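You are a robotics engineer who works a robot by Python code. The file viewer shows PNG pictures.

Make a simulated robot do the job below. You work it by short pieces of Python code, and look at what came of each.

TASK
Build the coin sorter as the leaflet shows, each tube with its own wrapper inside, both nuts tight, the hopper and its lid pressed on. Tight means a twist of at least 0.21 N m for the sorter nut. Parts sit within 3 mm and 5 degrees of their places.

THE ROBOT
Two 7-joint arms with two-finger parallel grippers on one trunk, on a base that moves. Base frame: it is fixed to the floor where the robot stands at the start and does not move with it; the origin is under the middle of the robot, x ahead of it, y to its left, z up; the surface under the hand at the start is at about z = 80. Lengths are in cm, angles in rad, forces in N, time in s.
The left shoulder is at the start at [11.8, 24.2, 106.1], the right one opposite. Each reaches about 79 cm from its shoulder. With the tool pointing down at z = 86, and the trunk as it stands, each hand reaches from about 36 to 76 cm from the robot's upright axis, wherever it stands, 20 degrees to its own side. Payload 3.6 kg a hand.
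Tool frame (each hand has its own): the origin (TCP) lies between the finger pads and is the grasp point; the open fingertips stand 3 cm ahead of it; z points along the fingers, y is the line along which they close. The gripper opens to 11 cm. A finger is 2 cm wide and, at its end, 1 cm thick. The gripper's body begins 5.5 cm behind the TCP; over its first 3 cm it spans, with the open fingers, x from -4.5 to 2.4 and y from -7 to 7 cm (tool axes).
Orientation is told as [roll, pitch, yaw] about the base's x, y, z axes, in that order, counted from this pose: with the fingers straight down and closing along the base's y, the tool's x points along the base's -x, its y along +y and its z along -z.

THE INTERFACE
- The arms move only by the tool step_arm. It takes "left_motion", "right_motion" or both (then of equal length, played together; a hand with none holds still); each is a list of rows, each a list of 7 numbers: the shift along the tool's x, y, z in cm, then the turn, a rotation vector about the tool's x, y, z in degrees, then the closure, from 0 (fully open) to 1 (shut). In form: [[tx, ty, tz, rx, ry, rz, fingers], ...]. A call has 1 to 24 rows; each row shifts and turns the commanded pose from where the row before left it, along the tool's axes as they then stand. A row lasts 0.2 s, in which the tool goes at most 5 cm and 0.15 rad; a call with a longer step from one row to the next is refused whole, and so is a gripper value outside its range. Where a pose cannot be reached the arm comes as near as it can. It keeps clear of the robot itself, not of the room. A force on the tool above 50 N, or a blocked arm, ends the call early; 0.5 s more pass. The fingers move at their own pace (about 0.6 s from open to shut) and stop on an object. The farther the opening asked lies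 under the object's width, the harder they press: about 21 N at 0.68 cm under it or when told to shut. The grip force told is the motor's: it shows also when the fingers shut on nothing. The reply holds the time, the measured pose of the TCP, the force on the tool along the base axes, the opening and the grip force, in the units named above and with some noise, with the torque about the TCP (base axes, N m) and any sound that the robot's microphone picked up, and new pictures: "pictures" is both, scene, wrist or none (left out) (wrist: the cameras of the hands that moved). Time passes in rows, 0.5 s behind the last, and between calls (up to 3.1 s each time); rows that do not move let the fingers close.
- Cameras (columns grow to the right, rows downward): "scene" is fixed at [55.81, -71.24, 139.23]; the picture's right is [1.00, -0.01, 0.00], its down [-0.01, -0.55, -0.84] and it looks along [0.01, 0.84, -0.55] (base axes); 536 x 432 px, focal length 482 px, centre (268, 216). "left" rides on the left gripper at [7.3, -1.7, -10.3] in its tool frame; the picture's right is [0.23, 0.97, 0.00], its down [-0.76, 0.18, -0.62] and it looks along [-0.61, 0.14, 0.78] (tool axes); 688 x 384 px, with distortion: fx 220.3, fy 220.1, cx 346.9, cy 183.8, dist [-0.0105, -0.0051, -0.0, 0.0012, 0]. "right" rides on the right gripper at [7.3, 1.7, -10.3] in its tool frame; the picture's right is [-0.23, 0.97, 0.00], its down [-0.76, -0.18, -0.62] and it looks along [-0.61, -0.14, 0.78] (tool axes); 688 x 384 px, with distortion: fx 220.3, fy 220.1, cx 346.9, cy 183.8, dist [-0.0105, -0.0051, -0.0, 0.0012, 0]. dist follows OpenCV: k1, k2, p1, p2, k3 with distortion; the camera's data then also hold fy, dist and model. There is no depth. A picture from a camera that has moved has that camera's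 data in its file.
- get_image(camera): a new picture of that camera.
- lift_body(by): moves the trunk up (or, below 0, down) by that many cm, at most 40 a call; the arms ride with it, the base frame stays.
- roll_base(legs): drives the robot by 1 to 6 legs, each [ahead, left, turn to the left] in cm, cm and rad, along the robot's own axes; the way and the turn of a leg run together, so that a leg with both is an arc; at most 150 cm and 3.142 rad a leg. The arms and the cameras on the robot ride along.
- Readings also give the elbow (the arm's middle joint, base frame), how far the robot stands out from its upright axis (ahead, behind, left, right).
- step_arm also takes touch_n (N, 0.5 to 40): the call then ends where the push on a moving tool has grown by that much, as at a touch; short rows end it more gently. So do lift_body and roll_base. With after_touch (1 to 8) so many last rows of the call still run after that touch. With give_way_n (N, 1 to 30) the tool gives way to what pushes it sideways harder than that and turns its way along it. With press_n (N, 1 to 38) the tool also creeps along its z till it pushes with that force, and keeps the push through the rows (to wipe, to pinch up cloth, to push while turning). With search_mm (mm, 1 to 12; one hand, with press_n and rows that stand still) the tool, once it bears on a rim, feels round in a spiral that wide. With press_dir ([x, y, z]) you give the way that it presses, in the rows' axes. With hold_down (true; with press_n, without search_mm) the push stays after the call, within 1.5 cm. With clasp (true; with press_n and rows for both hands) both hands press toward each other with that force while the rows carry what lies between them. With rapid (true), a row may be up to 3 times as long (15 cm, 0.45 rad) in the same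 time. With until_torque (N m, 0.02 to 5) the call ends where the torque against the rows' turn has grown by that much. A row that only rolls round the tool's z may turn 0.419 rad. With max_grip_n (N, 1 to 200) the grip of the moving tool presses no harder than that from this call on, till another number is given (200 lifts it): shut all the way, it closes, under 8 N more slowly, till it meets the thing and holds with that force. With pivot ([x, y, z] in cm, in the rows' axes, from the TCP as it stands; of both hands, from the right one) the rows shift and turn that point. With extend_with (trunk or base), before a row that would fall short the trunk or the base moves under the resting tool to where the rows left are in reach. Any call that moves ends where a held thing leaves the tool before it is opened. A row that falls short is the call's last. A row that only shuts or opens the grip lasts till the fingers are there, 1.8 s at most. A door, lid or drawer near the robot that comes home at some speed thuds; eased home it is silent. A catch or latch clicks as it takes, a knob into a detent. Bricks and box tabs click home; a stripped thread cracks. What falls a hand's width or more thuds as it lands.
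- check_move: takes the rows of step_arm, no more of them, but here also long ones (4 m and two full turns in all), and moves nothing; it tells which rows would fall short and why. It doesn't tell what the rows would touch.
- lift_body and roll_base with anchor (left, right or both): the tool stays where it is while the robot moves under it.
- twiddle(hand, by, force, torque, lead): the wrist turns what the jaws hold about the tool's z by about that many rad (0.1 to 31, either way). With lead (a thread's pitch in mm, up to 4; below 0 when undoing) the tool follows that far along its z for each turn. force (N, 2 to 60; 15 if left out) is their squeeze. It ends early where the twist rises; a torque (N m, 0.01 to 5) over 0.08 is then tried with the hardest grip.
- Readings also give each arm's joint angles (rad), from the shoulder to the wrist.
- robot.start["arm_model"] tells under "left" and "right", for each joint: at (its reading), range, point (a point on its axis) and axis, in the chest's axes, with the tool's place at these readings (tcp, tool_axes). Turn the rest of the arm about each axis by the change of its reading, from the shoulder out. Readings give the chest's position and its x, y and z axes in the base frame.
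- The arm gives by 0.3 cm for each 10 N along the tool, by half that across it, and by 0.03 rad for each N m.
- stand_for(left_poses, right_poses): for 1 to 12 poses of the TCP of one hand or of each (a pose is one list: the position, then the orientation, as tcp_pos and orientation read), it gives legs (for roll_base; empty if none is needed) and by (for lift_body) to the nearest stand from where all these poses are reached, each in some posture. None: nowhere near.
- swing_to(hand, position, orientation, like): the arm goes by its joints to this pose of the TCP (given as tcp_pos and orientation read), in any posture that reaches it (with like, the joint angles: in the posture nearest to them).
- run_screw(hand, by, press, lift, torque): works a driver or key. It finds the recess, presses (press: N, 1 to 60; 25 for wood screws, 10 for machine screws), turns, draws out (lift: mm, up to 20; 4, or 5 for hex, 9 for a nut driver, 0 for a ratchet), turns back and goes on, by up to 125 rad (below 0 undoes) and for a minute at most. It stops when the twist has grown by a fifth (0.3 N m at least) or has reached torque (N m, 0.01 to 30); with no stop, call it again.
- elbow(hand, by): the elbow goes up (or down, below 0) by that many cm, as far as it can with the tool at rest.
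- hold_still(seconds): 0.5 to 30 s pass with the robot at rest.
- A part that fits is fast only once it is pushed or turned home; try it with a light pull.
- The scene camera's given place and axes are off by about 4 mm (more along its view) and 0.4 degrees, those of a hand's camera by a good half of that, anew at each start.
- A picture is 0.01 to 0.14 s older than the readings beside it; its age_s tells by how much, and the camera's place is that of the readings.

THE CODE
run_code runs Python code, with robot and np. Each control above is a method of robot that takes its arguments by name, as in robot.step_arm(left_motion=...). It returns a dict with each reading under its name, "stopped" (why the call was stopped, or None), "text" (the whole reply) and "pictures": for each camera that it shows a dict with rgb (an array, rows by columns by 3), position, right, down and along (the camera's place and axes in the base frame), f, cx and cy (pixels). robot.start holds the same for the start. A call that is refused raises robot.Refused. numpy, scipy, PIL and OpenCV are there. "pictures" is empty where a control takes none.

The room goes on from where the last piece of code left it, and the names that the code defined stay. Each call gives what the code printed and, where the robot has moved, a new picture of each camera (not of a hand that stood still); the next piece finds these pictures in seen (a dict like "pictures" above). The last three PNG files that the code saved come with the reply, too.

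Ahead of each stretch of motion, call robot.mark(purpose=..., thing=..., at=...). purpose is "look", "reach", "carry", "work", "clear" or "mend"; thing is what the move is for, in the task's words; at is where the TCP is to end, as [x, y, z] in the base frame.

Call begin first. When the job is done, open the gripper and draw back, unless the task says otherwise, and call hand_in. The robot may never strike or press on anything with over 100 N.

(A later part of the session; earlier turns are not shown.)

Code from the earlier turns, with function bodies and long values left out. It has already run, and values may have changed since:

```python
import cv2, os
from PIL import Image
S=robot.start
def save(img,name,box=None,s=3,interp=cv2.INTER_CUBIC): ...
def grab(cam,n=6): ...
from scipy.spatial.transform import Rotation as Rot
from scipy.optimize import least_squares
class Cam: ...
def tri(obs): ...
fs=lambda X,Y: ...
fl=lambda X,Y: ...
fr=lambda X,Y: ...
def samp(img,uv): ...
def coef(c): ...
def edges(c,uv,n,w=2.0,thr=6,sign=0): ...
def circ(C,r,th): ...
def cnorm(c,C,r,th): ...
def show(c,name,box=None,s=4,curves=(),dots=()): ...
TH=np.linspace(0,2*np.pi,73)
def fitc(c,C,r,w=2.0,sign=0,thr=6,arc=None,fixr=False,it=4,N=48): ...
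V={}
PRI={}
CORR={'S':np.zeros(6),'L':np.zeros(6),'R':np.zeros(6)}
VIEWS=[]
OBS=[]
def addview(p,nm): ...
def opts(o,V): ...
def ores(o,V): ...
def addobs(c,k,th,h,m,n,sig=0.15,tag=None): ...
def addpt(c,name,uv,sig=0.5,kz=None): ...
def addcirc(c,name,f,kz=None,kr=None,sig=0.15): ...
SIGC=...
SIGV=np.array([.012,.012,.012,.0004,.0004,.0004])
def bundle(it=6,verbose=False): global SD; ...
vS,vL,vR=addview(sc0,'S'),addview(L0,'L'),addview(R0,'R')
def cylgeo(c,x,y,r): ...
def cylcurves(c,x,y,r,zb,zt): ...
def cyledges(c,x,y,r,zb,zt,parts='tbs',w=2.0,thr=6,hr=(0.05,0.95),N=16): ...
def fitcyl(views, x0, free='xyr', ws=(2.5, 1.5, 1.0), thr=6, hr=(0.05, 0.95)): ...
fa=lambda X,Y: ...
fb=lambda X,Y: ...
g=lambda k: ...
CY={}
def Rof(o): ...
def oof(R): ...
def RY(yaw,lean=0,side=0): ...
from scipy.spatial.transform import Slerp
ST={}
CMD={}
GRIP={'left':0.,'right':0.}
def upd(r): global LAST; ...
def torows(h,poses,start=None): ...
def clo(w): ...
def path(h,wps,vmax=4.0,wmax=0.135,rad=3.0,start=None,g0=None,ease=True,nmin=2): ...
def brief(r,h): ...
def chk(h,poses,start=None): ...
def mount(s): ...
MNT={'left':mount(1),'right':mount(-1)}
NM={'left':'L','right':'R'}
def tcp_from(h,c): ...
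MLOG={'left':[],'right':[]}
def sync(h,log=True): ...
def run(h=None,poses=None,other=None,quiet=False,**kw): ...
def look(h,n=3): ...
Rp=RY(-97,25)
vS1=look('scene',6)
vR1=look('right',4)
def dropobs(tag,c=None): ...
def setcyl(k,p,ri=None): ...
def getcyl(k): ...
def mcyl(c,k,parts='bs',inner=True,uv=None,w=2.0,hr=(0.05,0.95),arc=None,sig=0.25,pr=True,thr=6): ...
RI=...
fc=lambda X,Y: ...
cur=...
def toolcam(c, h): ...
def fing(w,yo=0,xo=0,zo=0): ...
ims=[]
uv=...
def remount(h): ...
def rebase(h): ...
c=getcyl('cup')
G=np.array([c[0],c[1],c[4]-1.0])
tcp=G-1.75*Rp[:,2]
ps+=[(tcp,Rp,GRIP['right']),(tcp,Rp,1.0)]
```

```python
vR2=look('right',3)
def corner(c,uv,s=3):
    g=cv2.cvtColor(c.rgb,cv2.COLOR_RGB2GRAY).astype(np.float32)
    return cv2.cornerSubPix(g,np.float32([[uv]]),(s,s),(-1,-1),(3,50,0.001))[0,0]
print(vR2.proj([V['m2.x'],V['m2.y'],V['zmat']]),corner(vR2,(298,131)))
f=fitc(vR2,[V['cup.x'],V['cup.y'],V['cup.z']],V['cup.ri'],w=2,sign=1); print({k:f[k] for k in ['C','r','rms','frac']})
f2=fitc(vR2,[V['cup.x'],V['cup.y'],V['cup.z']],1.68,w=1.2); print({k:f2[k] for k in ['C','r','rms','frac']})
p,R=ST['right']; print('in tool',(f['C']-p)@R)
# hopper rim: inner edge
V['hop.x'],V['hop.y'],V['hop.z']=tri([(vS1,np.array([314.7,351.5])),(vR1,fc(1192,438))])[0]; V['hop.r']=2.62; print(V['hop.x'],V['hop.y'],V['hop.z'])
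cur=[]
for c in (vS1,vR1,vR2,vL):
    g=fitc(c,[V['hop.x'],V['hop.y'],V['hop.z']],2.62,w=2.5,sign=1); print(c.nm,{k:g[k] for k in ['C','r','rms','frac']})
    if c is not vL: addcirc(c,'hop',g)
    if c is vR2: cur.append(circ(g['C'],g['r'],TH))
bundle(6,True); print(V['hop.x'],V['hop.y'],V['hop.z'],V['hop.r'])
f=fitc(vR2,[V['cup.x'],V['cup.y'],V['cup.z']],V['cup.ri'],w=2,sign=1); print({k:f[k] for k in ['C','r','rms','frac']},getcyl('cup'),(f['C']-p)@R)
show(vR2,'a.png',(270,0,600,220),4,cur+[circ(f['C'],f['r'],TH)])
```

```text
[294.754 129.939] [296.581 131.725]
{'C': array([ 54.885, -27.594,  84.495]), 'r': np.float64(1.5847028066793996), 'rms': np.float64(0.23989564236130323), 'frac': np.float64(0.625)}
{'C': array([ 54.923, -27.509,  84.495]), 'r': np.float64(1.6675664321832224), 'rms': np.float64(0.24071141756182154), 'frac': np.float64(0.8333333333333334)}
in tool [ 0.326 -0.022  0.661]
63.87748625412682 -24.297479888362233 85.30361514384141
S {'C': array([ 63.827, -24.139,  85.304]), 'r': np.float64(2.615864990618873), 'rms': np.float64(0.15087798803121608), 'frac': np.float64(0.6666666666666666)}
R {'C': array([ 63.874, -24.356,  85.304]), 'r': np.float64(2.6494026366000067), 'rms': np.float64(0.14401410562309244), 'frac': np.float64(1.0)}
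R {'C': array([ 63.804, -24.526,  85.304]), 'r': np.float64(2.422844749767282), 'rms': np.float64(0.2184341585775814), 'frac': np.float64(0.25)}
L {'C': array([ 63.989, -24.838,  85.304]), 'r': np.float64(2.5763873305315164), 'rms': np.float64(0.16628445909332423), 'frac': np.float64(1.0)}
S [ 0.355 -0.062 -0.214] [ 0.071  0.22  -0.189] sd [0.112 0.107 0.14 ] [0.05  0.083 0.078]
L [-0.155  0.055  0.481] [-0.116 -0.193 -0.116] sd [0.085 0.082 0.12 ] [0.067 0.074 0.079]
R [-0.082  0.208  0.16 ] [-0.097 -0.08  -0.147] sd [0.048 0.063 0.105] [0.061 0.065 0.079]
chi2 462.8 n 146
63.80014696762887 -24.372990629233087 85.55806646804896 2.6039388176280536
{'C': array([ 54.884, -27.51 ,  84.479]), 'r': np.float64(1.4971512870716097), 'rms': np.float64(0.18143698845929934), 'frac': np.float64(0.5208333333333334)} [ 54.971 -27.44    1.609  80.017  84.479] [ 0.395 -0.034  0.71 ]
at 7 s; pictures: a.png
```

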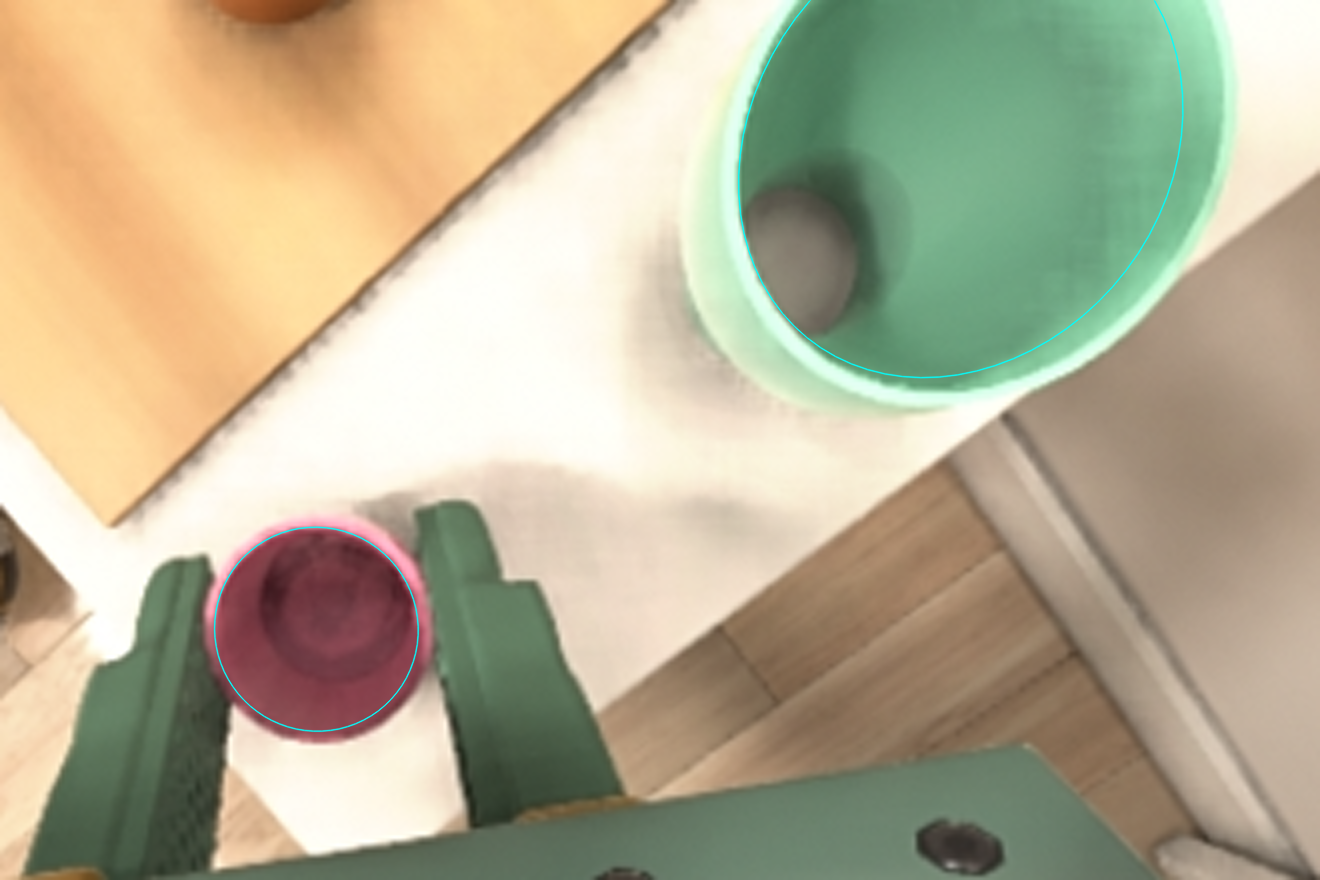

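```python
dropobs('hop',vR2)
def fitpts(c,uvs,z):
    P=c.onz(np.array(uvs,float),z)[:,:2]; A=np.c_[2*P,np.ones(len(P))]; s=np.linalg.lstsq(A,(P**2).sum(1),rcond=None)[0]
    return np.array([s[0],s[1],z]),np.sqrt(s[2]+s[0]**2+s[1]**2)
f4=lambda X,Y:np.array([270+X/4-.5,Y/4-.5])
C,r=fitpts(vR2,[f4(738,180),f4(815,0),f4(930,393),f4(1224,100),f4(1130,322)],V['hop.z']); print(C,r)
g=fitc(vR2,C,r,w=1.5,sign=1); print({k:g[k] for k in ['C','r','rms','frac']}); addcirc(vR2,'hop',g)
def linecorner(c,uv,a,b,w=2.):
    # corner from two edge lines that run from uv toward the pixels a and b
    Ls=[]
    for e in (a,b):
        uv=np.array(uv,float); e=np.array(e,float); d=(e-uv)/np.linalg.norm(e-uv); n=np.array([d[1],-d[0]])
        q=uv+(e-uv)*np.linspace(.12,1,20)[:,None]; m,ok,_=edges(c,q,np.tile(n,(20,1)),w)
        l=cv2.fitLine(np.float32(m[ok]),cv2.DIST_HUBER,0.3,.001,.001).ravel(); Ls.append(l)
    A=np.array([[l[1],-l[0]] for l in Ls]); return np.linalg.solve(A,[l[1]*l[2]-l[0]*l[3] for l in Ls])
m2=f4(112,526); print(m2)
addpt(vR2,'m2',m2,0.5,'zmat')
bundle(8,True); print(V['hop.x'],V['hop.y'],V['hop.z'],V['hop.r'],V['zmat'],V['zbase'],getcyl('cup'))
def report(sel=None):
    for c in VIEWS:
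        d={}
        for o in OBS:
            if o['c'] is c: d.setdefault(o['tag'],[]).append(ores(o,V)/o['w'])
        if d and (sel is None or c in sel): print(c.nm,c.id,c.d[:3].round(3),{k:round(float(np.median(np.abs(np.concatenate(v)))),2) for k,v in d.items()})
report()
```

```text
[ 63.873 -24.669  85.558] 2.570501521679696
{'C': array([ 63.863, -24.575,  85.558]), 'r': np.float64(2.588120460897807), 'rms': np.float64(0.13976529809833513), 'frac': np.float64(0.6666666666666666)}
[297.5 131. ]
S [ 0.418 -0.078 -0.235] [ 0.089  0.121 -0.381] sd [0.111 0.108 0.133] [0.05  0.083 0.077]
L [-0.169 -0.082  0.341] [-0.182 -0.08  -0.265] sd [0.08  0.082 0.118] [0.067 0.073 0.079]
R [-0.182  0.099  0.08 ] [-0.261  0.1   -0.259] sd [0.048 0.062 0.104] [0.06  0.061 0.078]
chi2 450.3 n 147
63.80522160658684 -24.361787179463505 85.63536842423528 2.6012373368198336 80.38791867777411 82.41902937518125 [ 54.986 -27.436   1.608  80.053  84.514]
S 0 [0. 0. 0.] {'s_or': 0.13, 's_bl': 0.08, 's_re': 0.14, 's_gr': 0.1, 's_pi': 0.1, 'w0': 0.14, 'w1': 0.11, 'w_or': 0.18, 'w_bl': 0.16, 'w_re': 0.15, 'w_gr': 0.21, 'p0': 0.14, 'p1': 0.13, 'm1': 0.26, 'm2': 0.39, 'm3': 0.4, 'rodS_t': 0.1, 't_gr': 0.16, 't_bl': 0.16, 't_or': 0.21, 'blk1': 0.14, 'blk2': 0.14, 'teal': 0.3, 'nutR': 0.18}
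L 1 [-0.001 -0.001  0.001] {'s_or': 0.15, 's_bl': 0.11, 's_re': 0.07, 's_gr': 0.07, 's_pi': 0.09, 'w0': 0.1, 'w1': 0.09, 'w_or': 0.14, 'w_bl': 0.13, 'w_re': 0.12, 'w_gr': 0.15, 'p1': 0.07, 'm1': 0.5, 'm2': 0.46, 'm3': 0.31, 'rodS_t': 0.08, 't_gr': 0.19, 't_bl': 0.22, 't_or': 0.15, 'blk1': 0.12, 'blk2': 0.11, 'teal': 0.12, 'nutR': 0.09}
R 2 [-0.     0.002 -0.003] {'s_or': 0.18, 's_bl': 0.09, 's_re': 0.09, 's_gr': 0.08, 's_pi': 0.05, 'w1': 0.07, 'w_or': 0.17, 'w_bl': 0.13, 'w_gr': 0.1, 'p0': 0.06, 'm1': 0.28, 'm2': 0.66, 'm3': 1.11, 'rodS_t': 0.06, 't_gr': 0.13, 't_bl': 0.14, 't_or': 0.19, 'blk1': 0.05, 'blk2': 0.12, 'teal': 0.09, 'nutR': 0.18}
S 3 [0. 0. 0.] {'cup': 0.17, 'hop': 0.12}
R 4 [0.029 0.026 0.011] {'nutR': 0.26, 't_or': 0.27, 'm1': 0.19, 'm2': 0.21, 'cup': 0.13, 'hop': 0.16}
R 5 [-0.03  -0.027 -0.008] {'hop': 0.18, 'm2': 0.46}
at 7 s; pictures: none, as the robot has not moved
```

```python
print(np.array(MLOG['right']),np.array(MLOG['left']))
setcyl('rodS',[V['rodS_t.x'],V['rodS_t.y'],.39,82.4,93.0]); PRI['rodS.zb']=(82.4,.01); PRI['rodS.z']=(93,.01)
U=np.array([V['s_pi.x']-V['s_or.x'],V['s_pi.y']-V['s_or.y'],0]); U/=np.linalg.norm(U); W=np.array([U[1],-U[0],0])
setcyl('rodL',[V['rodS.x']+22.95*U[0],V['rodS.y']+22.95*U[1],.39,82.4,96]); PRI['rodL.zb']=(82.4,.01); PRI['rodL.z']=(96,.01)
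for c in (vS,vL,vR): mcyl(c,'rodS','s',inner=False,w=1.5)
mcyl(vS1,'rodL','s',inner=False,w=1.5)
bundle(3)
def uvz(P): 
    d=np.array(P,float)-[V['rodS.x'],V['rodS.y'],0]; return np.array([d@U,d@W,d[2]])
for k in ['s_or','s_bl','s_re','s_gr','s_pi','rodS_t','rodL','w0','w_or','w_bl','w_re','w_gr','w1','p0','p1']: print(k,uvz([V[k+'.x'],V[k+'.y'],0]).round(2)[:2],end='; ')
print(np.hypot(V['w1.x']-V['w0.x'],V['w1.y']-V['w0.y']),np.hypot(V['p1.x']-V['p0.x'],V['p1.y']-V['p0.y']))
rl=np.array([V['rodS.x'],V['rodS.y'],0])+22.95*U
im1=show(vS1,None,(165,140,215,225),10,cylcurves(vS1,rl[0],rl[1],.4,82.4,97.6))
def fit2(c,C,specs,it=3):
    # concentric arcs: specs=(radius,dz,arc,sign,w); radii free
    C=np.array(C,float); rs=np.array([s[0] for s in specs],float)
    for k in range(it):
        E=[]
        for r,(r0,dz,arc,sg,w) in zip(rs,specs):
            th=np.linspace(arc[0],arc[1],30); uv,n=cnorm(c,C+[0,0,dz],r,th); m,ok,b=edges(c,uv,n,w,5,sg); E.append((th[ok],m[ok],n[ok],dz))
        f=lambda x:np.concatenate([((c.proj(circ([x[0],x[1],C[2]+dz],x[2+i],th))-m)*n).sum(1) for i,(th,m,n,dz) in enumerate(E)]+[3*(x[2:]-[s[0] for s in specs])])
        s=least_squares(f,np.r_[C[:2],rs],loss='cauchy',f_scale=.3); C[:2]=s.x[:2]; rs=s.x[2:]
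    return C,rs,np.median(np.abs(s.fun))
Cc=vR2.onz(f4(319,632),V['cup.z'])
C,rs,e=fit2(vR2,Cc,[(1.52,0,(0.2,2.6),1,1.2),(1.68,0,(3.4,5.8),1,1.2)]); print(C,rs,e,(C-ST['right'][0])@ST['right'][1])
im2=show(vR2,None,(315,115,385,200),10,[circ(C,r,TH) for r in rs])
Image.fromarray(np.hstack([im1,im2])).save('a.png')
```

```text
[[ 0.04  -0.007 -0.027 -0.001  0.001 -0.001]
 [-0.04   0.007  0.027 -0.    -0.002  0.002]
 [ 0.175 -0.077  0.     0.001 -0.002 -0.002]] [[-0.002 -0.     0.002 -0.001 -0.001 -0.001]
 [ 0.002  0.    -0.002 -0.     0.    -0.001]
 [ 0.002  0.01  -0.002 -0.001  0.    -0.001]]
rodS S 0 out [49.37 -5.85  0.39] (0.14, 1.0)
rodS L 1 out [49.37 -5.83  0.4 ] (0.14, 1.0)
rodS R 2 out [49.29 -5.83  0.32] (0.11, 0.97)
rodL S 3 out [40.24 15.21  0.4 ] (0.17, 0.97)
s_or [3.57 0.  ]; s_bl [7.67 0.01]; s_re [11.44  0.01]; s_gr [15.03  0.01]; s_pi [19.22  0.  ]; rodS_t [ 0.04 -0.1 ]; rodL [22.92 -0.03]; w0 [ 0.07 11.43]; w_or [ 3.67 11.5 ]; w_bl [ 7.73 11.62]; w_re [11.51 11.72]; w_gr [15.1  11.81]; w1 [22.97 12.03]; p0 [-0.14 19.09]; p1 [22.78 19.66]; 22.90312974572848 22.92926944143278
[ 54.847 -27.353  84.519] [1.496 1.696] 0.1246945120760502 [ 0.548 -0.09   0.739]
at 7 s; pictures: a.png
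```

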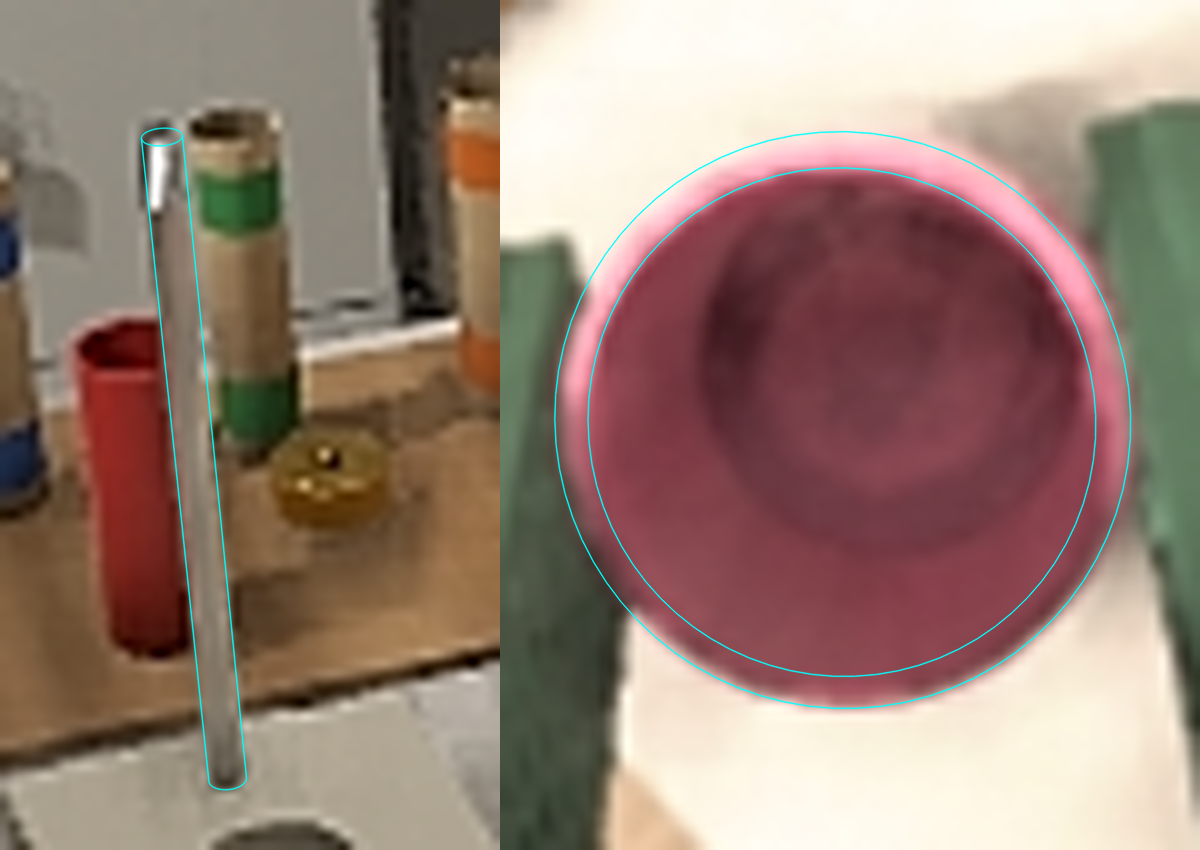

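```python
READ={1:(np.array([46.245,26.06,107.5]),Rof([0.001,-0.001,0.001])),2:(np.array(S['right_tcp_pos']),Rof(S['right_orientation'])),
4:(np.array([57.69,-27.95,91.87]),Rof([0.001,0.434,-1.696])),5:(np.array(LAST['right_tcp_pos']),Rof(LAST['right_orientation']))}
print(LAST['text'])
NOM={'L':mount(1),'R':mount(-1)}
import copy
def sethyp(lam,mu):
    for i,(p,R) in READ.items():
        c=VIEWS[i]; g=Cam(c.p); tm,Rm=NOM[c.nm]
        Rr=R@Rm; c.R0=g.R0@Rot.from_rotvec(mu*Rot.from_matrix(g.R0.T@Rr).as_rotvec()).as_matrix()
        tr=p+c.R0@Rm.T@tm; c.t0=g.t0+lam*(tr-g.t0)
for lam,mu in [(0,0),(1,0),(1,1),(0.5,0),(1.5,0)]:
    sethyp(lam,mu); print('lam',lam,'mu',mu); bundle(6,True); print([VIEWS[i].d[:3].round(3) for i in (2,4,5)])
```

```text
clock: 6.7
left_tcp_pos: [46.25, 26.07, 107.51]
left_orientation: [0.001, 0.0, 0.001]
left_wrist_force: [0.0, -1.0, 0.6]
left_mean force: [0.01, -0.14, 0.23]
left_moment: [0.0, -0.01, 0.0]
left_gripper_width: 11.01
left_grip_force: 0.0
left_joint angles: [2.604, 0.93, -1.848, 1.895, 2.859, -2.18, 1.716]
left_elbow: [27.75, 47.57, 120.01]
right_tcp_pos: [54.78, -28.0, 85.03]
right_orientation: [-0.001, 0.434, -1.694]
right_wrist_force: [-0.4, -0.2, 2.1]
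right_mean force: [0.05, -0.13, 0.32]
right_moment: [0.0, 0.03, 0.0]
right_gripper_width: 3.31
right_grip_force: 12.4
right_joint angles: [1.869, 1.087, -1.717, 1.716, -1.625, 1.368, -1.3]
right_elbow: [28.84, -50.49, 106.33]
right joints allow a turn about the tool's z of: [4.189, -1.571]
trunk travel left (down, up): [-18.0, 58.3]
robot x, y, heading: [-0.06, 0.18, -0.001]
stands out: [60.3, 27.0, 54.6, 57.2]
chest position: [9.95, 0.08, 106.73]
chest axes: [[0.9613, 0.0, -0.2755], [0.0, 1.0, 0.0], [0.2755, 0.0, 0.9613]]
lam 0 mu 0
S [ 0.447 -0.088 -0.233] [ 0.081  0.104 -0.36 ] sd [0.108 0.107 0.133] [0.049 0.081 0.075]
L [-0.17  -0.079  0.339] [-0.178 -0.078 -0.266] sd [0.08  0.081 0.118] [0.064 0.073 0.078]
R [-0.177  0.101  0.077] [-0.26   0.092 -0.263] sd [0.048 0.062 0.104] [0.059 0.061 0.078]
chi2 463.7 n 155
[array([ 0.   ,  0.002, -0.003]), array([0.029, 0.026, 0.011]), array([-0.03 , -0.027, -0.008])]
lam 1 mu 0
S [ 0.32   0.005 -0.215] [ 0.087  0.234 -0.175] sd [0.108 0.107 0.132] [0.049 0.081 0.075]
L [-0.132 -0.118  0.32 ] [-0.11  -0.212 -0.1  ] sd [0.08  0.081 0.118] [0.064 0.072 0.078]
R [-0.214  0.242  0.188] [-0.055 -0.109 -0.147] sd [0.047 0.062 0.104] [0.059 0.06  0.078]
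chi2 448.1 n 155
[array([ 0.001,  0.002, -0.   ]), array([ 0.009, -0.013, -0.006]), array([-0.011,  0.013,  0.007])]
lam 1 mu 1
S [ 0.337  0.025 -0.268] [ 0.089  0.224 -0.141] sd [0.108 0.107 0.132] [0.049 0.081 0.075]
L [-0.097 -0.096  0.308] [-0.054 -0.233 -0.075] sd [0.08  0.081 0.118] [0.064 0.072 0.078]
R [-0.194  0.283  0.197] [-0.025 -0.163 -0.16 ] sd [0.047 0.062 0.104] [0.06  0.06  0.078]
chi2 456.8 n 155
[array([0.001, 0.001, 0.001]), array([ 0.004, -0.022, -0.01 ]), array([-0.007,  0.023,  0.009])]
lam 0.5 mu 0
S [ 0.388 -0.041 -0.227] [ 0.085  0.165 -0.271] sd [0.108 0.107 0.132] [0.049 0.081 0.075]
L [-0.149 -0.101  0.327] [-0.143 -0.142 -0.188] sd [0.08  0.081 0.118] [0.064 0.072 0.078]
R [-0.197  0.171  0.131] [-0.158 -0.004 -0.209] sd [0.048 0.062 0.104] [0.059 0.06  0.078]
chi2 452.2 n 155
[array([ 0.   ,  0.002, -0.001]), array([0.02 , 0.006, 0.003]), array([-0.021, -0.007, -0.001])]
lam 1.5 mu 0
S [ 0.25   0.049 -0.201] [ 0.087  0.305 -0.075] sd [0.108 0.107 0.132] [0.049 0.081 0.075]
L [-0.117 -0.134  0.319] [-0.075 -0.288 -0.011] sd [0.08  0.081 0.118] [0.064 0.072 0.078]
R [-0.229  0.313  0.246] [ 0.044 -0.222 -0.083] sd [0.048 0.062 0.104] [0.06  0.06  0.078]
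chi2 452.7 n 155
[array([0.001, 0.001, 0.001]), array([-0.003, -0.033, -0.016]), array([0.001, 0.033, 0.015])]
at 7 s; pictures: none, as the robot has not moved
```

```python
def blob(c,uv,s=9):
    x,y=int(uv[0]),int(uv[1]); g=c.rgb[y-s:y+s+1,x-s-3:x+s+4].astype(float).mean(2); w=np.clip(np.median(g[[0,-1]])*0.6-g,0,None)
    yy,xx=np.mgrid[y-s:y+s+1,x-s-3:x+s+4]; return np.array([(xx*w).sum(),(yy*w).sum()])/w.sum()
for c in (vR,vR1,vR2): print([blob(c,u).round(2) for u in [(255,248),(510,212),(196,256)]])
def toolcam(c,h):
    d=Cam(c.p); tm,Rm=NOM[NM[h]]; cr=CORR[NM[h]]; d.R=Rm@Rot.from_rotvec(cr[3:]).as_matrix(); d.t=tm+Rm@cr[:3]; d.nm='T'; return d
sethyp(1,0); bundle(6,True)
ims=[]
for c,h,w in ((vR,'right',11.01),(vR1,'right',4.76),(vR2,'right',3.31),(vL,'left',11.01)):
    t=toolcam(c,h); row=[]
    for s in (-1,1):
        uv=t.proj([0.5,s*w/2,2.5]).astype(int); row.append(show(t,None,(uv[0]-20,uv[1]-18,uv[0]+20,uv[1]+32),9,fing(w)))
    ims.append(np.vstack(row))
Image.fromarray(np.hstack(ims)).save('a.png')
# forward kinematics from the joint readings
def fk(h,r):
    m=S['arm_model'][h]; q=np.array(r[h+'_joint angles'])-m['at']; R=np.eye(3); t=np.zeros(3)
    for a,pt,dq in zip(m['axis'],m['point'],q):
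        a=np.array(a)/np.linalg.norm(a); Q=Rot.from_rotvec(a*dq).as_matrix(); pt=np.array(pt); t=R@(pt-Q@pt)+t; R=R@Q
    C=np.array(r['chest axes']).T
    return np.array(r['chest position'])+C@(R@m['tcp']+t),C@R@np.array(m['tool_axes']).T
for h,r,c in (('left',S,vL),('right',S,vR),('right',LAST,vR2)):
    g=Cam(c.p); tm,Rm=NOM[NM[h]]; print(h,'fk',fk(h,r)[0].round(2),'read',r[h+'_tcp_pos'],'cam',(g.t0-g.R0@Rm.T@tm).round(2))
```

```text
[array([254.58, 247.34]), array([508.93, 211.29]), array([195.78, 255.31])]
[array([254.49, 247.32]), array([508.92, 211.4 ]), array([195.49, 255.21])]
[array([254.46, 247.29]), array([509.19, 211.49]), array([195.46, 255.17])]
S [ 0.321  0.004 -0.214] [ 0.086  0.234 -0.174] sd [0.108 0.107 0.132] [0.049 0.081 0.075]
L [-0.133 -0.118  0.321] [-0.109 -0.214 -0.101] sd [0.08  0.081 0.118] [0.064 0.072 0.078]
R [-0.214  0.242  0.188] [-0.057 -0.111 -0.147] sd [0.047 0.062 0.104] [0.059 0.06  0.078]
chi2 448.2 n 155
left fk [ 45.92  26.15 107.59] read [46.24, 26.06, 107.5] cam [ 46.01  26.09 107.53]
right fk [ 46.36  -5.77 108.36] read [46.41, -5.84, 108.25] cam [ 46.41  -5.93 108.24]
right fk [ 54.66 -27.99  85.17] read [54.78, -28.0, 85.03] cam [ 54.75 -28.13  84.98]
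at 7 s; pictures: a.png
```

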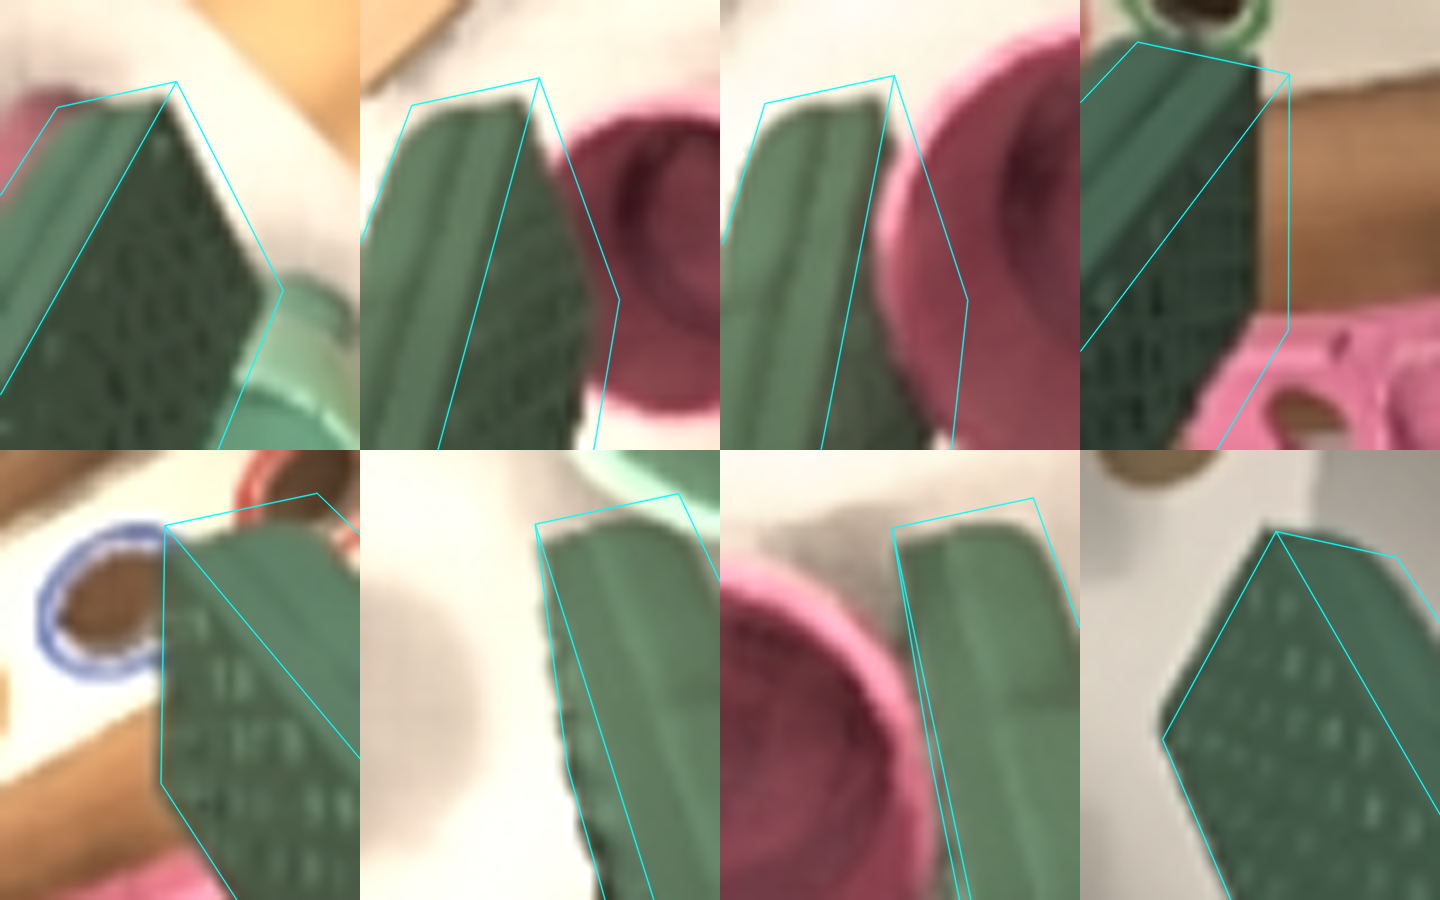

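```python
TV={}
for nm in 'LR':
    src=vL if nm=='L' else vR; t=Cam(src.p); t.t0,t.R0=NOM[nm][0].copy(),NOM[nm][1].copy(); t.nm=nm; t.d=np.zeros(6); t.id=len(VIEWS); t.fixed=True; t.set(CORR[nm]); VIEWS.append(t); TV[nm]=t
V.update(fxa=1.,fxb=-1.,fz=3.,zero=0.); PRI.update(fxa=(1,.05),fxb=(-1,.05),fz=(3,.06),zero=(0,1e-4))
data=[(vR,'right',11.01,[(-1,'a',165,97),(-1,'b',263,297),(1,'b',160,783)]),(vR1,'right',4.76,[(-1,'a',520,97),(-1,'b',596,310),(1,'a',537,539)]),
(vR2,'right',3.31,[(-1,'a',879,97),(1,'a',893,541)]),(vL,'left',11.01,[(-1,'a',1259,57),(-1,'b',1260,313),(1,'a',1263,526),(1,'b',1158,720)])]
for i,(c,h,w,lst) in enumerate(data):
    t=toolcam(c,h); kw='fw%d'%i; V[kw]=w/2; PRI[kw]=(w/2,0.04)
    for s,ab,X,Y in lst:
        uv=t.proj([0.5,s*w/2,2.5]).astype(int); q=np.array([uv[0]-20+(X-360*i)/9-.5,uv[1]-18+(Y-(450 if s>0 else 0))/9-.5])
        addobs(TV[c.nm],('fx'+ab,'zero',kw,'fz','fz'),[s*np.pi/2]*2,0,[q,q],[[1,0],[0,1]],0.4,'fing')
import inspect
def bundle(it=6,verbose=False):
    keys=sorted({k for o in OBS for k in o['k'] if k}); idx={k:i for i,k in enumerate(keys)}; n=len(keys)
    ci={nm:n+6*i for i,nm in enumerate('SLR')}; n+=18
    used=sorted({o['c'].id for o in OBS if o['c'].nm!='S' and not getattr(o['c'],'fixed',0)}); vi={v:n+6*i for i,v in enumerate(used)}; n+=6*len(used)
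    for _ in range(it):
        for c in VIEWS: c.set(CORR[c.nm]+c.d)
        A=np.eye(n)*1e-1; b=np.zeros(n); tot=0
        for o in OBS:
            c=o['c']; r=ores(o,V); cols=[];J=[]
            for k in {k for k in o['k'] if k}:
                V[k]+=1e-4; J.append((ores(o,V)-r)/1e-4); V[k]-=1e-4; cols.append(idx[k])
            for j in range(6):
                d=np.zeros(6); d[j]=1e-5; c.set(CORR[c.nm]+c.d+d); g=(ores(o,V)-r)/1e-5
                J.append(g); cols.append(ci[c.nm]+j)
                if c.id in vi: J.append(g); cols.append(vi[c.id]+j)
            c.set(CORR[c.nm]+c.d)
            J=np.array(J).T; e=r/o['w']; sc=0.4 if len(r)>2 else 1.0; w=1/(1+(e/sc)**2)
            A[np.ix_(cols,cols)]+=J.T@(J*w[:,None]); b[cols]+=J.T@(r*w); tot+=(r*r*w).sum()
        for k,(v,s) in PRI.items():
            if k in idx: A[idx[k],idx[k]]+=1/s**2; b[idx[k]]+=(V[k]-v)/s**2
        for nm in 'SLR':
            i=np.arange(6)+ci[nm]; A[i,i]+=1/SIGC[nm]**2; b[i]+=CORR[nm]/SIGC[nm]**2
        for v in used:
            i=np.arange(6)+vi[v]; A[i,i]+=1/SIGV**2; b[i]+=VIEWS[v].d/SIGV**2
        d=-np.linalg.solve(A,b)
        for k in keys: V[k]+=d[idx[k]]
        for nm in 'SLR': CORR[nm]=CORR[nm]+d[ci[nm]:ci[nm]+6]
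        for v in used: VIEWS[v].d=VIEWS[v].d+d[vi[v]:vi[v]+6]
    for c in VIEWS: c.set(CORR[c.nm]+c.d)
    global SD
    sd=np.sqrt(np.diag(np.linalg.inv(A))); SD={k:sd[idx[k]] for k in keys}
    if verbose:
        for nm in 'SLR': print(nm,CORR[nm][:3],np.degrees(CORR[nm][3:]),'sd',sd[ci[nm]:ci[nm]+3],np.degrees(sd[ci[nm]+3:ci[nm]+6]))
        print('chi2',round(tot,1),'n',len(OBS))
SIGV=np.array([.08,.08,.08,.001,.001,.001])
def truetool(c):
    t=TV[c.nm]; R=c.R@t.R.T; return c.t-R@t.t,R
sethyp(0.5,0.3); bundle(8,True); print({k:round(V[k],3) for k in ['fxa','fxb','fz','fw0','fw1','fw2','fw3','zmat','zbase']})
def cmp(ids):
    for i in ids:
        c=VIEWS[i]; g=Cam(c.p); tm,Rm=NOM[c.nm]; p,R=truetool(c)
        print(c.nm,i,'seen',p.round(2),'read-seen',(READ[i][0]-p).round(2),'cam-seen',(g.t0-g.R0@Rm.T@tm-p).round(2),'rot read',np.degrees(Rot.from_matrix(READ[i][1]@R.T).as_rotvec()).round(2),'rot cam',np.degrees(Rot.from_matrix(g.R0@Rm.T@R.T).as_rotvec()).round(2))
cmp(READ)
C,rs,e=fit2(vR2,vR2.onz(f4(319,632),V['cup.z']),[(1.52,0,(0.2,2.6),1,1.2),(1.68,0,(3.4,5.8),1,1.2)]); p,R=truetool(vR2); print(C,rs,e,(C-p)@R,getcyl('cup'))
```

```text
S [ 0.335  0.048 -0.305] [ 0.069  0.26  -0.147] sd [0.102 0.096 0.151] [0.051 0.069 0.07 ]
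L [ 0.001 -0.022  0.461] [-0.102 -0.209 -0.067] sd [0.027 0.046 0.085] [0.078 0.079 0.07 ]
R [-0.139  0.145  0.268] [-0.095 -0.121 -0.132] sd [0.021 0.045 0.075] [0.07  0.065 0.068]
chi2 454.9 n 167
{'fxa': np.float64(0.959), 'fxb': np.float64(-0.939), 'fz': np.float64(2.97), 'fw0': np.float64(5.522), 'fw1': np.float64(2.442), 'fw2': np.float64(1.7), 'fw3': np.float64(5.513), 'zmat': np.float64(80.231), 'zbase': np.float64(82.231)}
L 1 seen [ 46.14  26.03 107.48] read-seen [0.11 0.03 0.02] cam-seen [-0.13  0.06  0.05] rot read [0.05 0.   0.04] rot cam [0.02 0.02 0.  ]
R 2 seen [ 46.41  -5.84 108.29] read-seen [ 0.   -0.   -0.04] cam-seen [ 0.   -0.09 -0.06] rot read [0.05 0.08 0.06] rot cam [ 0.01 -0.    0.02]
R 4 seen [ 57.67 -27.95  91.88] read-seen [ 0.02 -0.   -0.01] cam-seen [-0.08  0.06  0.06] rot read [-0.07  0.07 -0.13] rot cam [ 0.02  0.   -0.  ]
R 5 seen [ 54.7  -28.04  85.03] read-seen [ 0.08  0.04 -0.  ] cam-seen [ 0.05 -0.08 -0.05] rot read [-0.08 -0.    0.07] rot cam [ 0.03 -0.   -0.04]
[ 54.766 -27.365  84.289] [1.509 1.706] 0.1297214774889715 [ 0.305 -0.015  0.963] [ 54.976 -27.459   1.614  79.815  84.289]
at 7 s; pictures: none, as the robot has not moved
```

```python
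def est(h,p):
    g=Cam(p); tm,Rm=NOM[NM[h]]; Rc=g.R0@Rm.T; pc=g.t0-Rc@tm
    pr=np.array(LAST[h+'_tcp_pos']); Rr=Rof(LAST[h+'_orientation'])
    return 0.6*pr+0.4*pc,Rc@Rot.from_rotvec(0.2*Rot.from_matrix(Rc.T@Rr).as_rotvec()).as_matrix()
def sync(h): ST[h]=est(h,robot.get_image(camera=h)['pictures'][h]); return ST[h]
def look(h,n=3):
    p,_=grab(h,n); c=addview(p,NM.get(h,'S'))
    if h in NM:
        q,R=est(h,p); tm,Rm=NOM[c.nm]; c.t0=q+R@tm; c.R0=R@Rm; c.set(CORR[c.nm]); READ[c.id]=(np.array(LAST[h+'_tcp_pos']),Rof(LAST[h+'_orientation']))
    return c
def rebase(h,pose=None):
    p,R=pose or ST[h]; CMD[h]=(p.copy(),R.copy())
def box(x,y,z,s=0.5):
    ax=[np.linspace(a,b,max(2,int(abs(b-a)/s)+2)) for a,b in (x,y,z)]
    g=np.stack(np.meshgrid(*ax,indexing='ij'),-1); m=np.zeros(g.shape[:3],bool); m[[0,-1]]=1; m[:,[0,-1]]=1; m[:,:,[0,-1]]=1
    return g[m]
def gmodel(h,w):
    s=-1 if h=='left' else 1; f=[]
    for q in (-1,1):
        f+=[box((-1,1),(q*w/2,q*(w/2+1)),(1,3),.35),box((-1,1),(q*w/2,q*(w/2+1.7)),(-2,1.1),.4),box((-1.2,1.2),(q*w/2,q*(w/2+2.1)),(-5.5,-2))]
    body=np.vstack([box((-2.4,2.4),(-7,7),(-11,-5.5),.6),box((-4.5,-2.4),(-2.3,2.3),(-11.3,-7.6),.6),box((-3.3,3.3),(-3.3,3.3),(-16,-11),.8),box((-5,5),(-5,5),(-24,-16),1.2)])
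    cam=np.vstack([box((6.4,10),(s*.3,s*3.6),(-13.2,-9.8)),box((3,7),(0,s*2.2),(-14,-11.6))])
    return dict(fing=np.vstack(f),body=body,cam=cam)
OB={}
def xy(k): return np.array([V[k+'.x'],V[k+'.y']])
for k in ['t_gr','t_bl','t_or','blk1','blk2','teal','nutR']: OB[k]=(*xy(k),V[k+'.r'],V[k+'.z'])
for k in ['t_re','p_or','p_re','p_bl','p_gr','yel','nutL']: OB[k]=(CY[k][0]+.25,CY[k][1]-.15,CY[k][2]+.1,max(CY[k][4],89.3 if k[0]=='p' else 0))
OB['rodS']=(*xy('rodS'),.4,94.6); OB['rodL']=(*xy('rodL'),.4,97.6); OB['hop']=(*xy('hop'),2.8,85.5); OB['lid']=(75.3,-8.8,2.8,82)
lf=[vS.onz(np.array(u,float),79.9) for u in [(358,274),(271,181)]]; print('leaflet foot',[uvz(q).round(1) for q in lf])
lt=tri([(vS,np.array([327.,68]))]*1+[(vS,np.array([327.,68]))])[0] if 0 else None
def cylpts(r,z0,z1): return np.vstack([circ([0,0,z],r,TH[::4]) for z in np.linspace(z0,z1,max(2,int(abs(z1-z0)/.6)))]+[np.array([[0,0,z0]])])
def clear(h,poses,held=None,w=None,skip=(),lim=2.0,start=None):
    p,R=start or CMD[h]; res={}; g=GRIP[h]
    for q,Q,g2 in poses:
        sl=Slerp([0,1],Rot.from_matrix([R,Q]))
        for f in np.linspace(0,1,5)[1:]:
            pp=p+(q-p)*f; RR=sl(f).as_matrix(); M=gmodel(h,w if w is not None else 11*(1-(g+(g2-g)*f)))
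            if held is not None: M['held']=held
            for part,P in M.items():
                X=pp+P@RR.T
                for k,(x,y,r,zt) in OB.items():
                    if k in skip: continue
                    a=np.hypot(X[:,0]-x,X[:,1]-y)-r; b=X[:,2]-zt
                    d=np.where((a>0)&(b>0),np.hypot(a,b),np.maximum(a,b)).min()
                    if d<res.get((k,part),lim): res[k,part]=round(float(d),2)
                if part!='held': res['zmin',part]=round(min(res.get(('zmin',part),999),float(X[:,2].min())),2)
        p,R,g=q,Q,g2
    print('clearance',{k[0]+'/'+k[1]:v for k,v in res.items()})
def Rz(d): return Rot.from_euler('z',d,degrees=True).as_matrix()
def yawof(R): return np.degrees(np.arctan2(-R[0,1],R[1,1]))
class Held:
    def __init__(s,pose,top,r,H):
        p,R=pose; s.R=R.copy(); s.top=(np.array(top)-p)@R; s.H=H; s.r=r; s.pts=s.top+cylpts(r,-H,0)@R
    def pose(s,xy,zb,yaw):
        R=Rz(yaw-yawof(s.R))@s.R; return np.array([xy[0],xy[1],zb+s.H])-R@s.top,R
U=np.array([V['s_pi.x']-V['s_or.x'],V['s_pi.y']-V['s_or.y'],0]); U/=np.linalg.norm(U); W=np.array([U[1],-U[0],0]); YAW=np.degrees(np.arctan2(-U[0],U[1]))-90
tt=truetool(vR2); rebase('right',tt); Hd=Held(tt,C,1.68,V['cup.z']-V['cup.zb']); print(Hd.H,YAW)
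zb=V['zbase']
wps=[Hd.pose(C,86,-97),Hd.pose(xy('rodS')-5*U[:2],97.2,-80),Hd.pose(xy('rodS')+4*U[:2],97.2,-72),Hd.pose(xy('s_pi'),zb+6,YAW),Hd.pose(xy('s_pi'),zb+2.5,YAW)]
ps=path('right',wps,rad=4); print(len(ps))
fin=path('right',[Hd.pose(xy('s_pi'),zb-1.2,YAW)],start=ps[-1][:2])
clear('right',ps+fin,Hd.pts,3.35); chk('right',ps)
```

```text
leaflet foot [array([-5.7, 25.1, 79.9]), array([34.1, 25. , 79.9])]
4.47402693020058 -66.83716825344486
16
clearance {'zmin/fing': 82.28, 'zmin/body': 89.4, 'zmin/cam': 97.01, 'rodL/held': 0.21, 'rodL/fing': 1.08, 'rodL/cam': 0.73}
every row is in reach
at 7 s; pictures: scene
```

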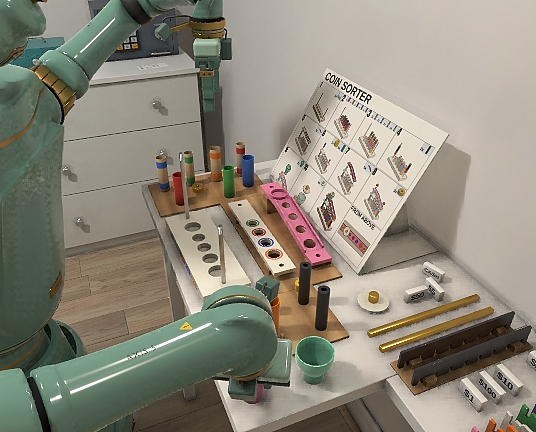

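```python
print(xy('rodL')); dropobs('rodL')
V['rodL.x'],V['rodL.y']=xy('rodS')+22.92*U[:2]; print(xy('rodL')); OB['rodL']=(*xy('rodL'),.4,97.6)
clear('right',ps+fin,Hd.pts,3.35)
robot.mark(purpose='carry',thing='pink tube',at=fin[-1][0].tolist())
r=run('right',ps)
```

```text
[40.668 13.757]
[40.436 15.24 ]
clearance {'zmin/fing': 82.28, 'zmin/body': 89.4, 'zmin/cam': 97.01, 'rodL/held': 1.58, 'rodL/cam': 1.21}
right t 11.1 pos [42.06 11.12 90.17] err [-0.09 -0.13  0.22] rot err [0.01 0.02 0.2 ] F [0.0, 0.0, -0.3] M [-0.04, -0.02, -0.01] w 3.31 g 11.6
at 11 s; pictures: scene, right
```

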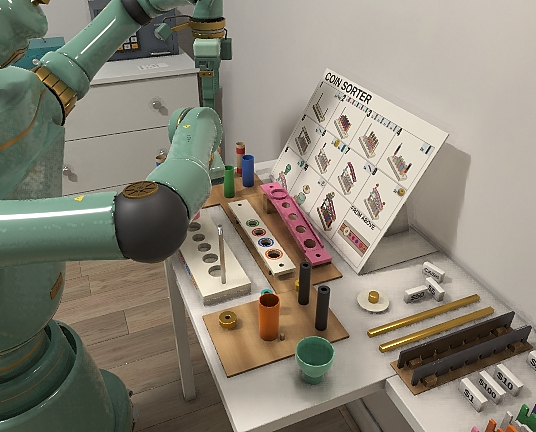

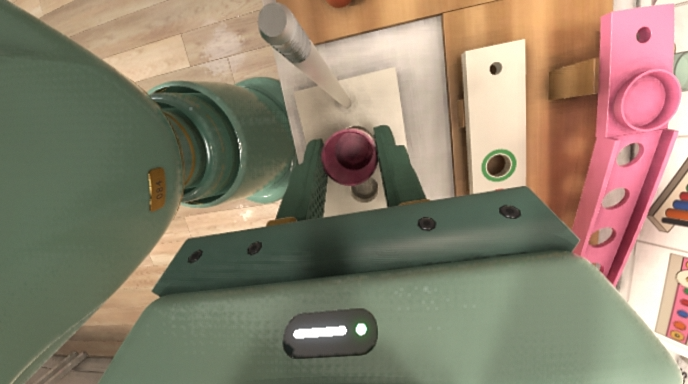

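```python
vR3=look('right',4)
def kz(k): return 'zbase' if k[:2]=='s_' else 'zw' if k[0]=='w' else k+'.z'
def cen(k): return np.array([V[k+'.x'],V[k+'.y'],V[kz(k)]])
def mcirc(c,k,w=2.0,arc=None,sig=0.15,sign=1,minf=0.35,uv=None,fixr=False,add=True):
    C=cen(k) if uv is None else c.onz(np.array(uv,float),cen(k)[2])
    f=fitc(c,C,V[k+'.r'],w=w,sign=sign,arc=arc,fixr=fixr)
    if f is None or f['frac']<minf: print(k,'none'); return
    print(k,'d',(f['C']-cen(k))[:2].round(2),'r',round(f['r'],2),round(V[k+'.r'],2),'rms',round(f['rms'],2),'frac',round(f['frac'],2))
    if add: addcirc(c,k,f,kz=kz(k),sig=sig)
    return f
CK=['s_or','s_bl','s_re','s_gr','s_pi','w0','w1','w_gr','w_re','w_bl','w_or','p0','p1']
def overlay(c,name,box=None,s=3,keys=None,cyl=(),extra=()):
    cur=[circ(cen(k),V[k+'.r'],TH) for k in (CK if keys is None else keys)]
    for k in cyl: cur+=cylcurves(c,*(getcyl(k) if isinstance(k,str) else k))
    cur+=list(extra)
    ok=[]
    for q in cur:
        Q=(q-c.t)@c.R
        if (Q[:,2]>1).all() and (np.hypot(Q[:,0],Q[:,1])/Q[:,2]<2.2).all(): ok.append(q)
    return show(c,name,box,s,ok)
overlay(vR3,'a.png',(240,0,688,260),4,cyl=[(*xy('rodL'),.4,82.25,97.5)]);
```

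```text
at 11 s; pictures: a.png
```

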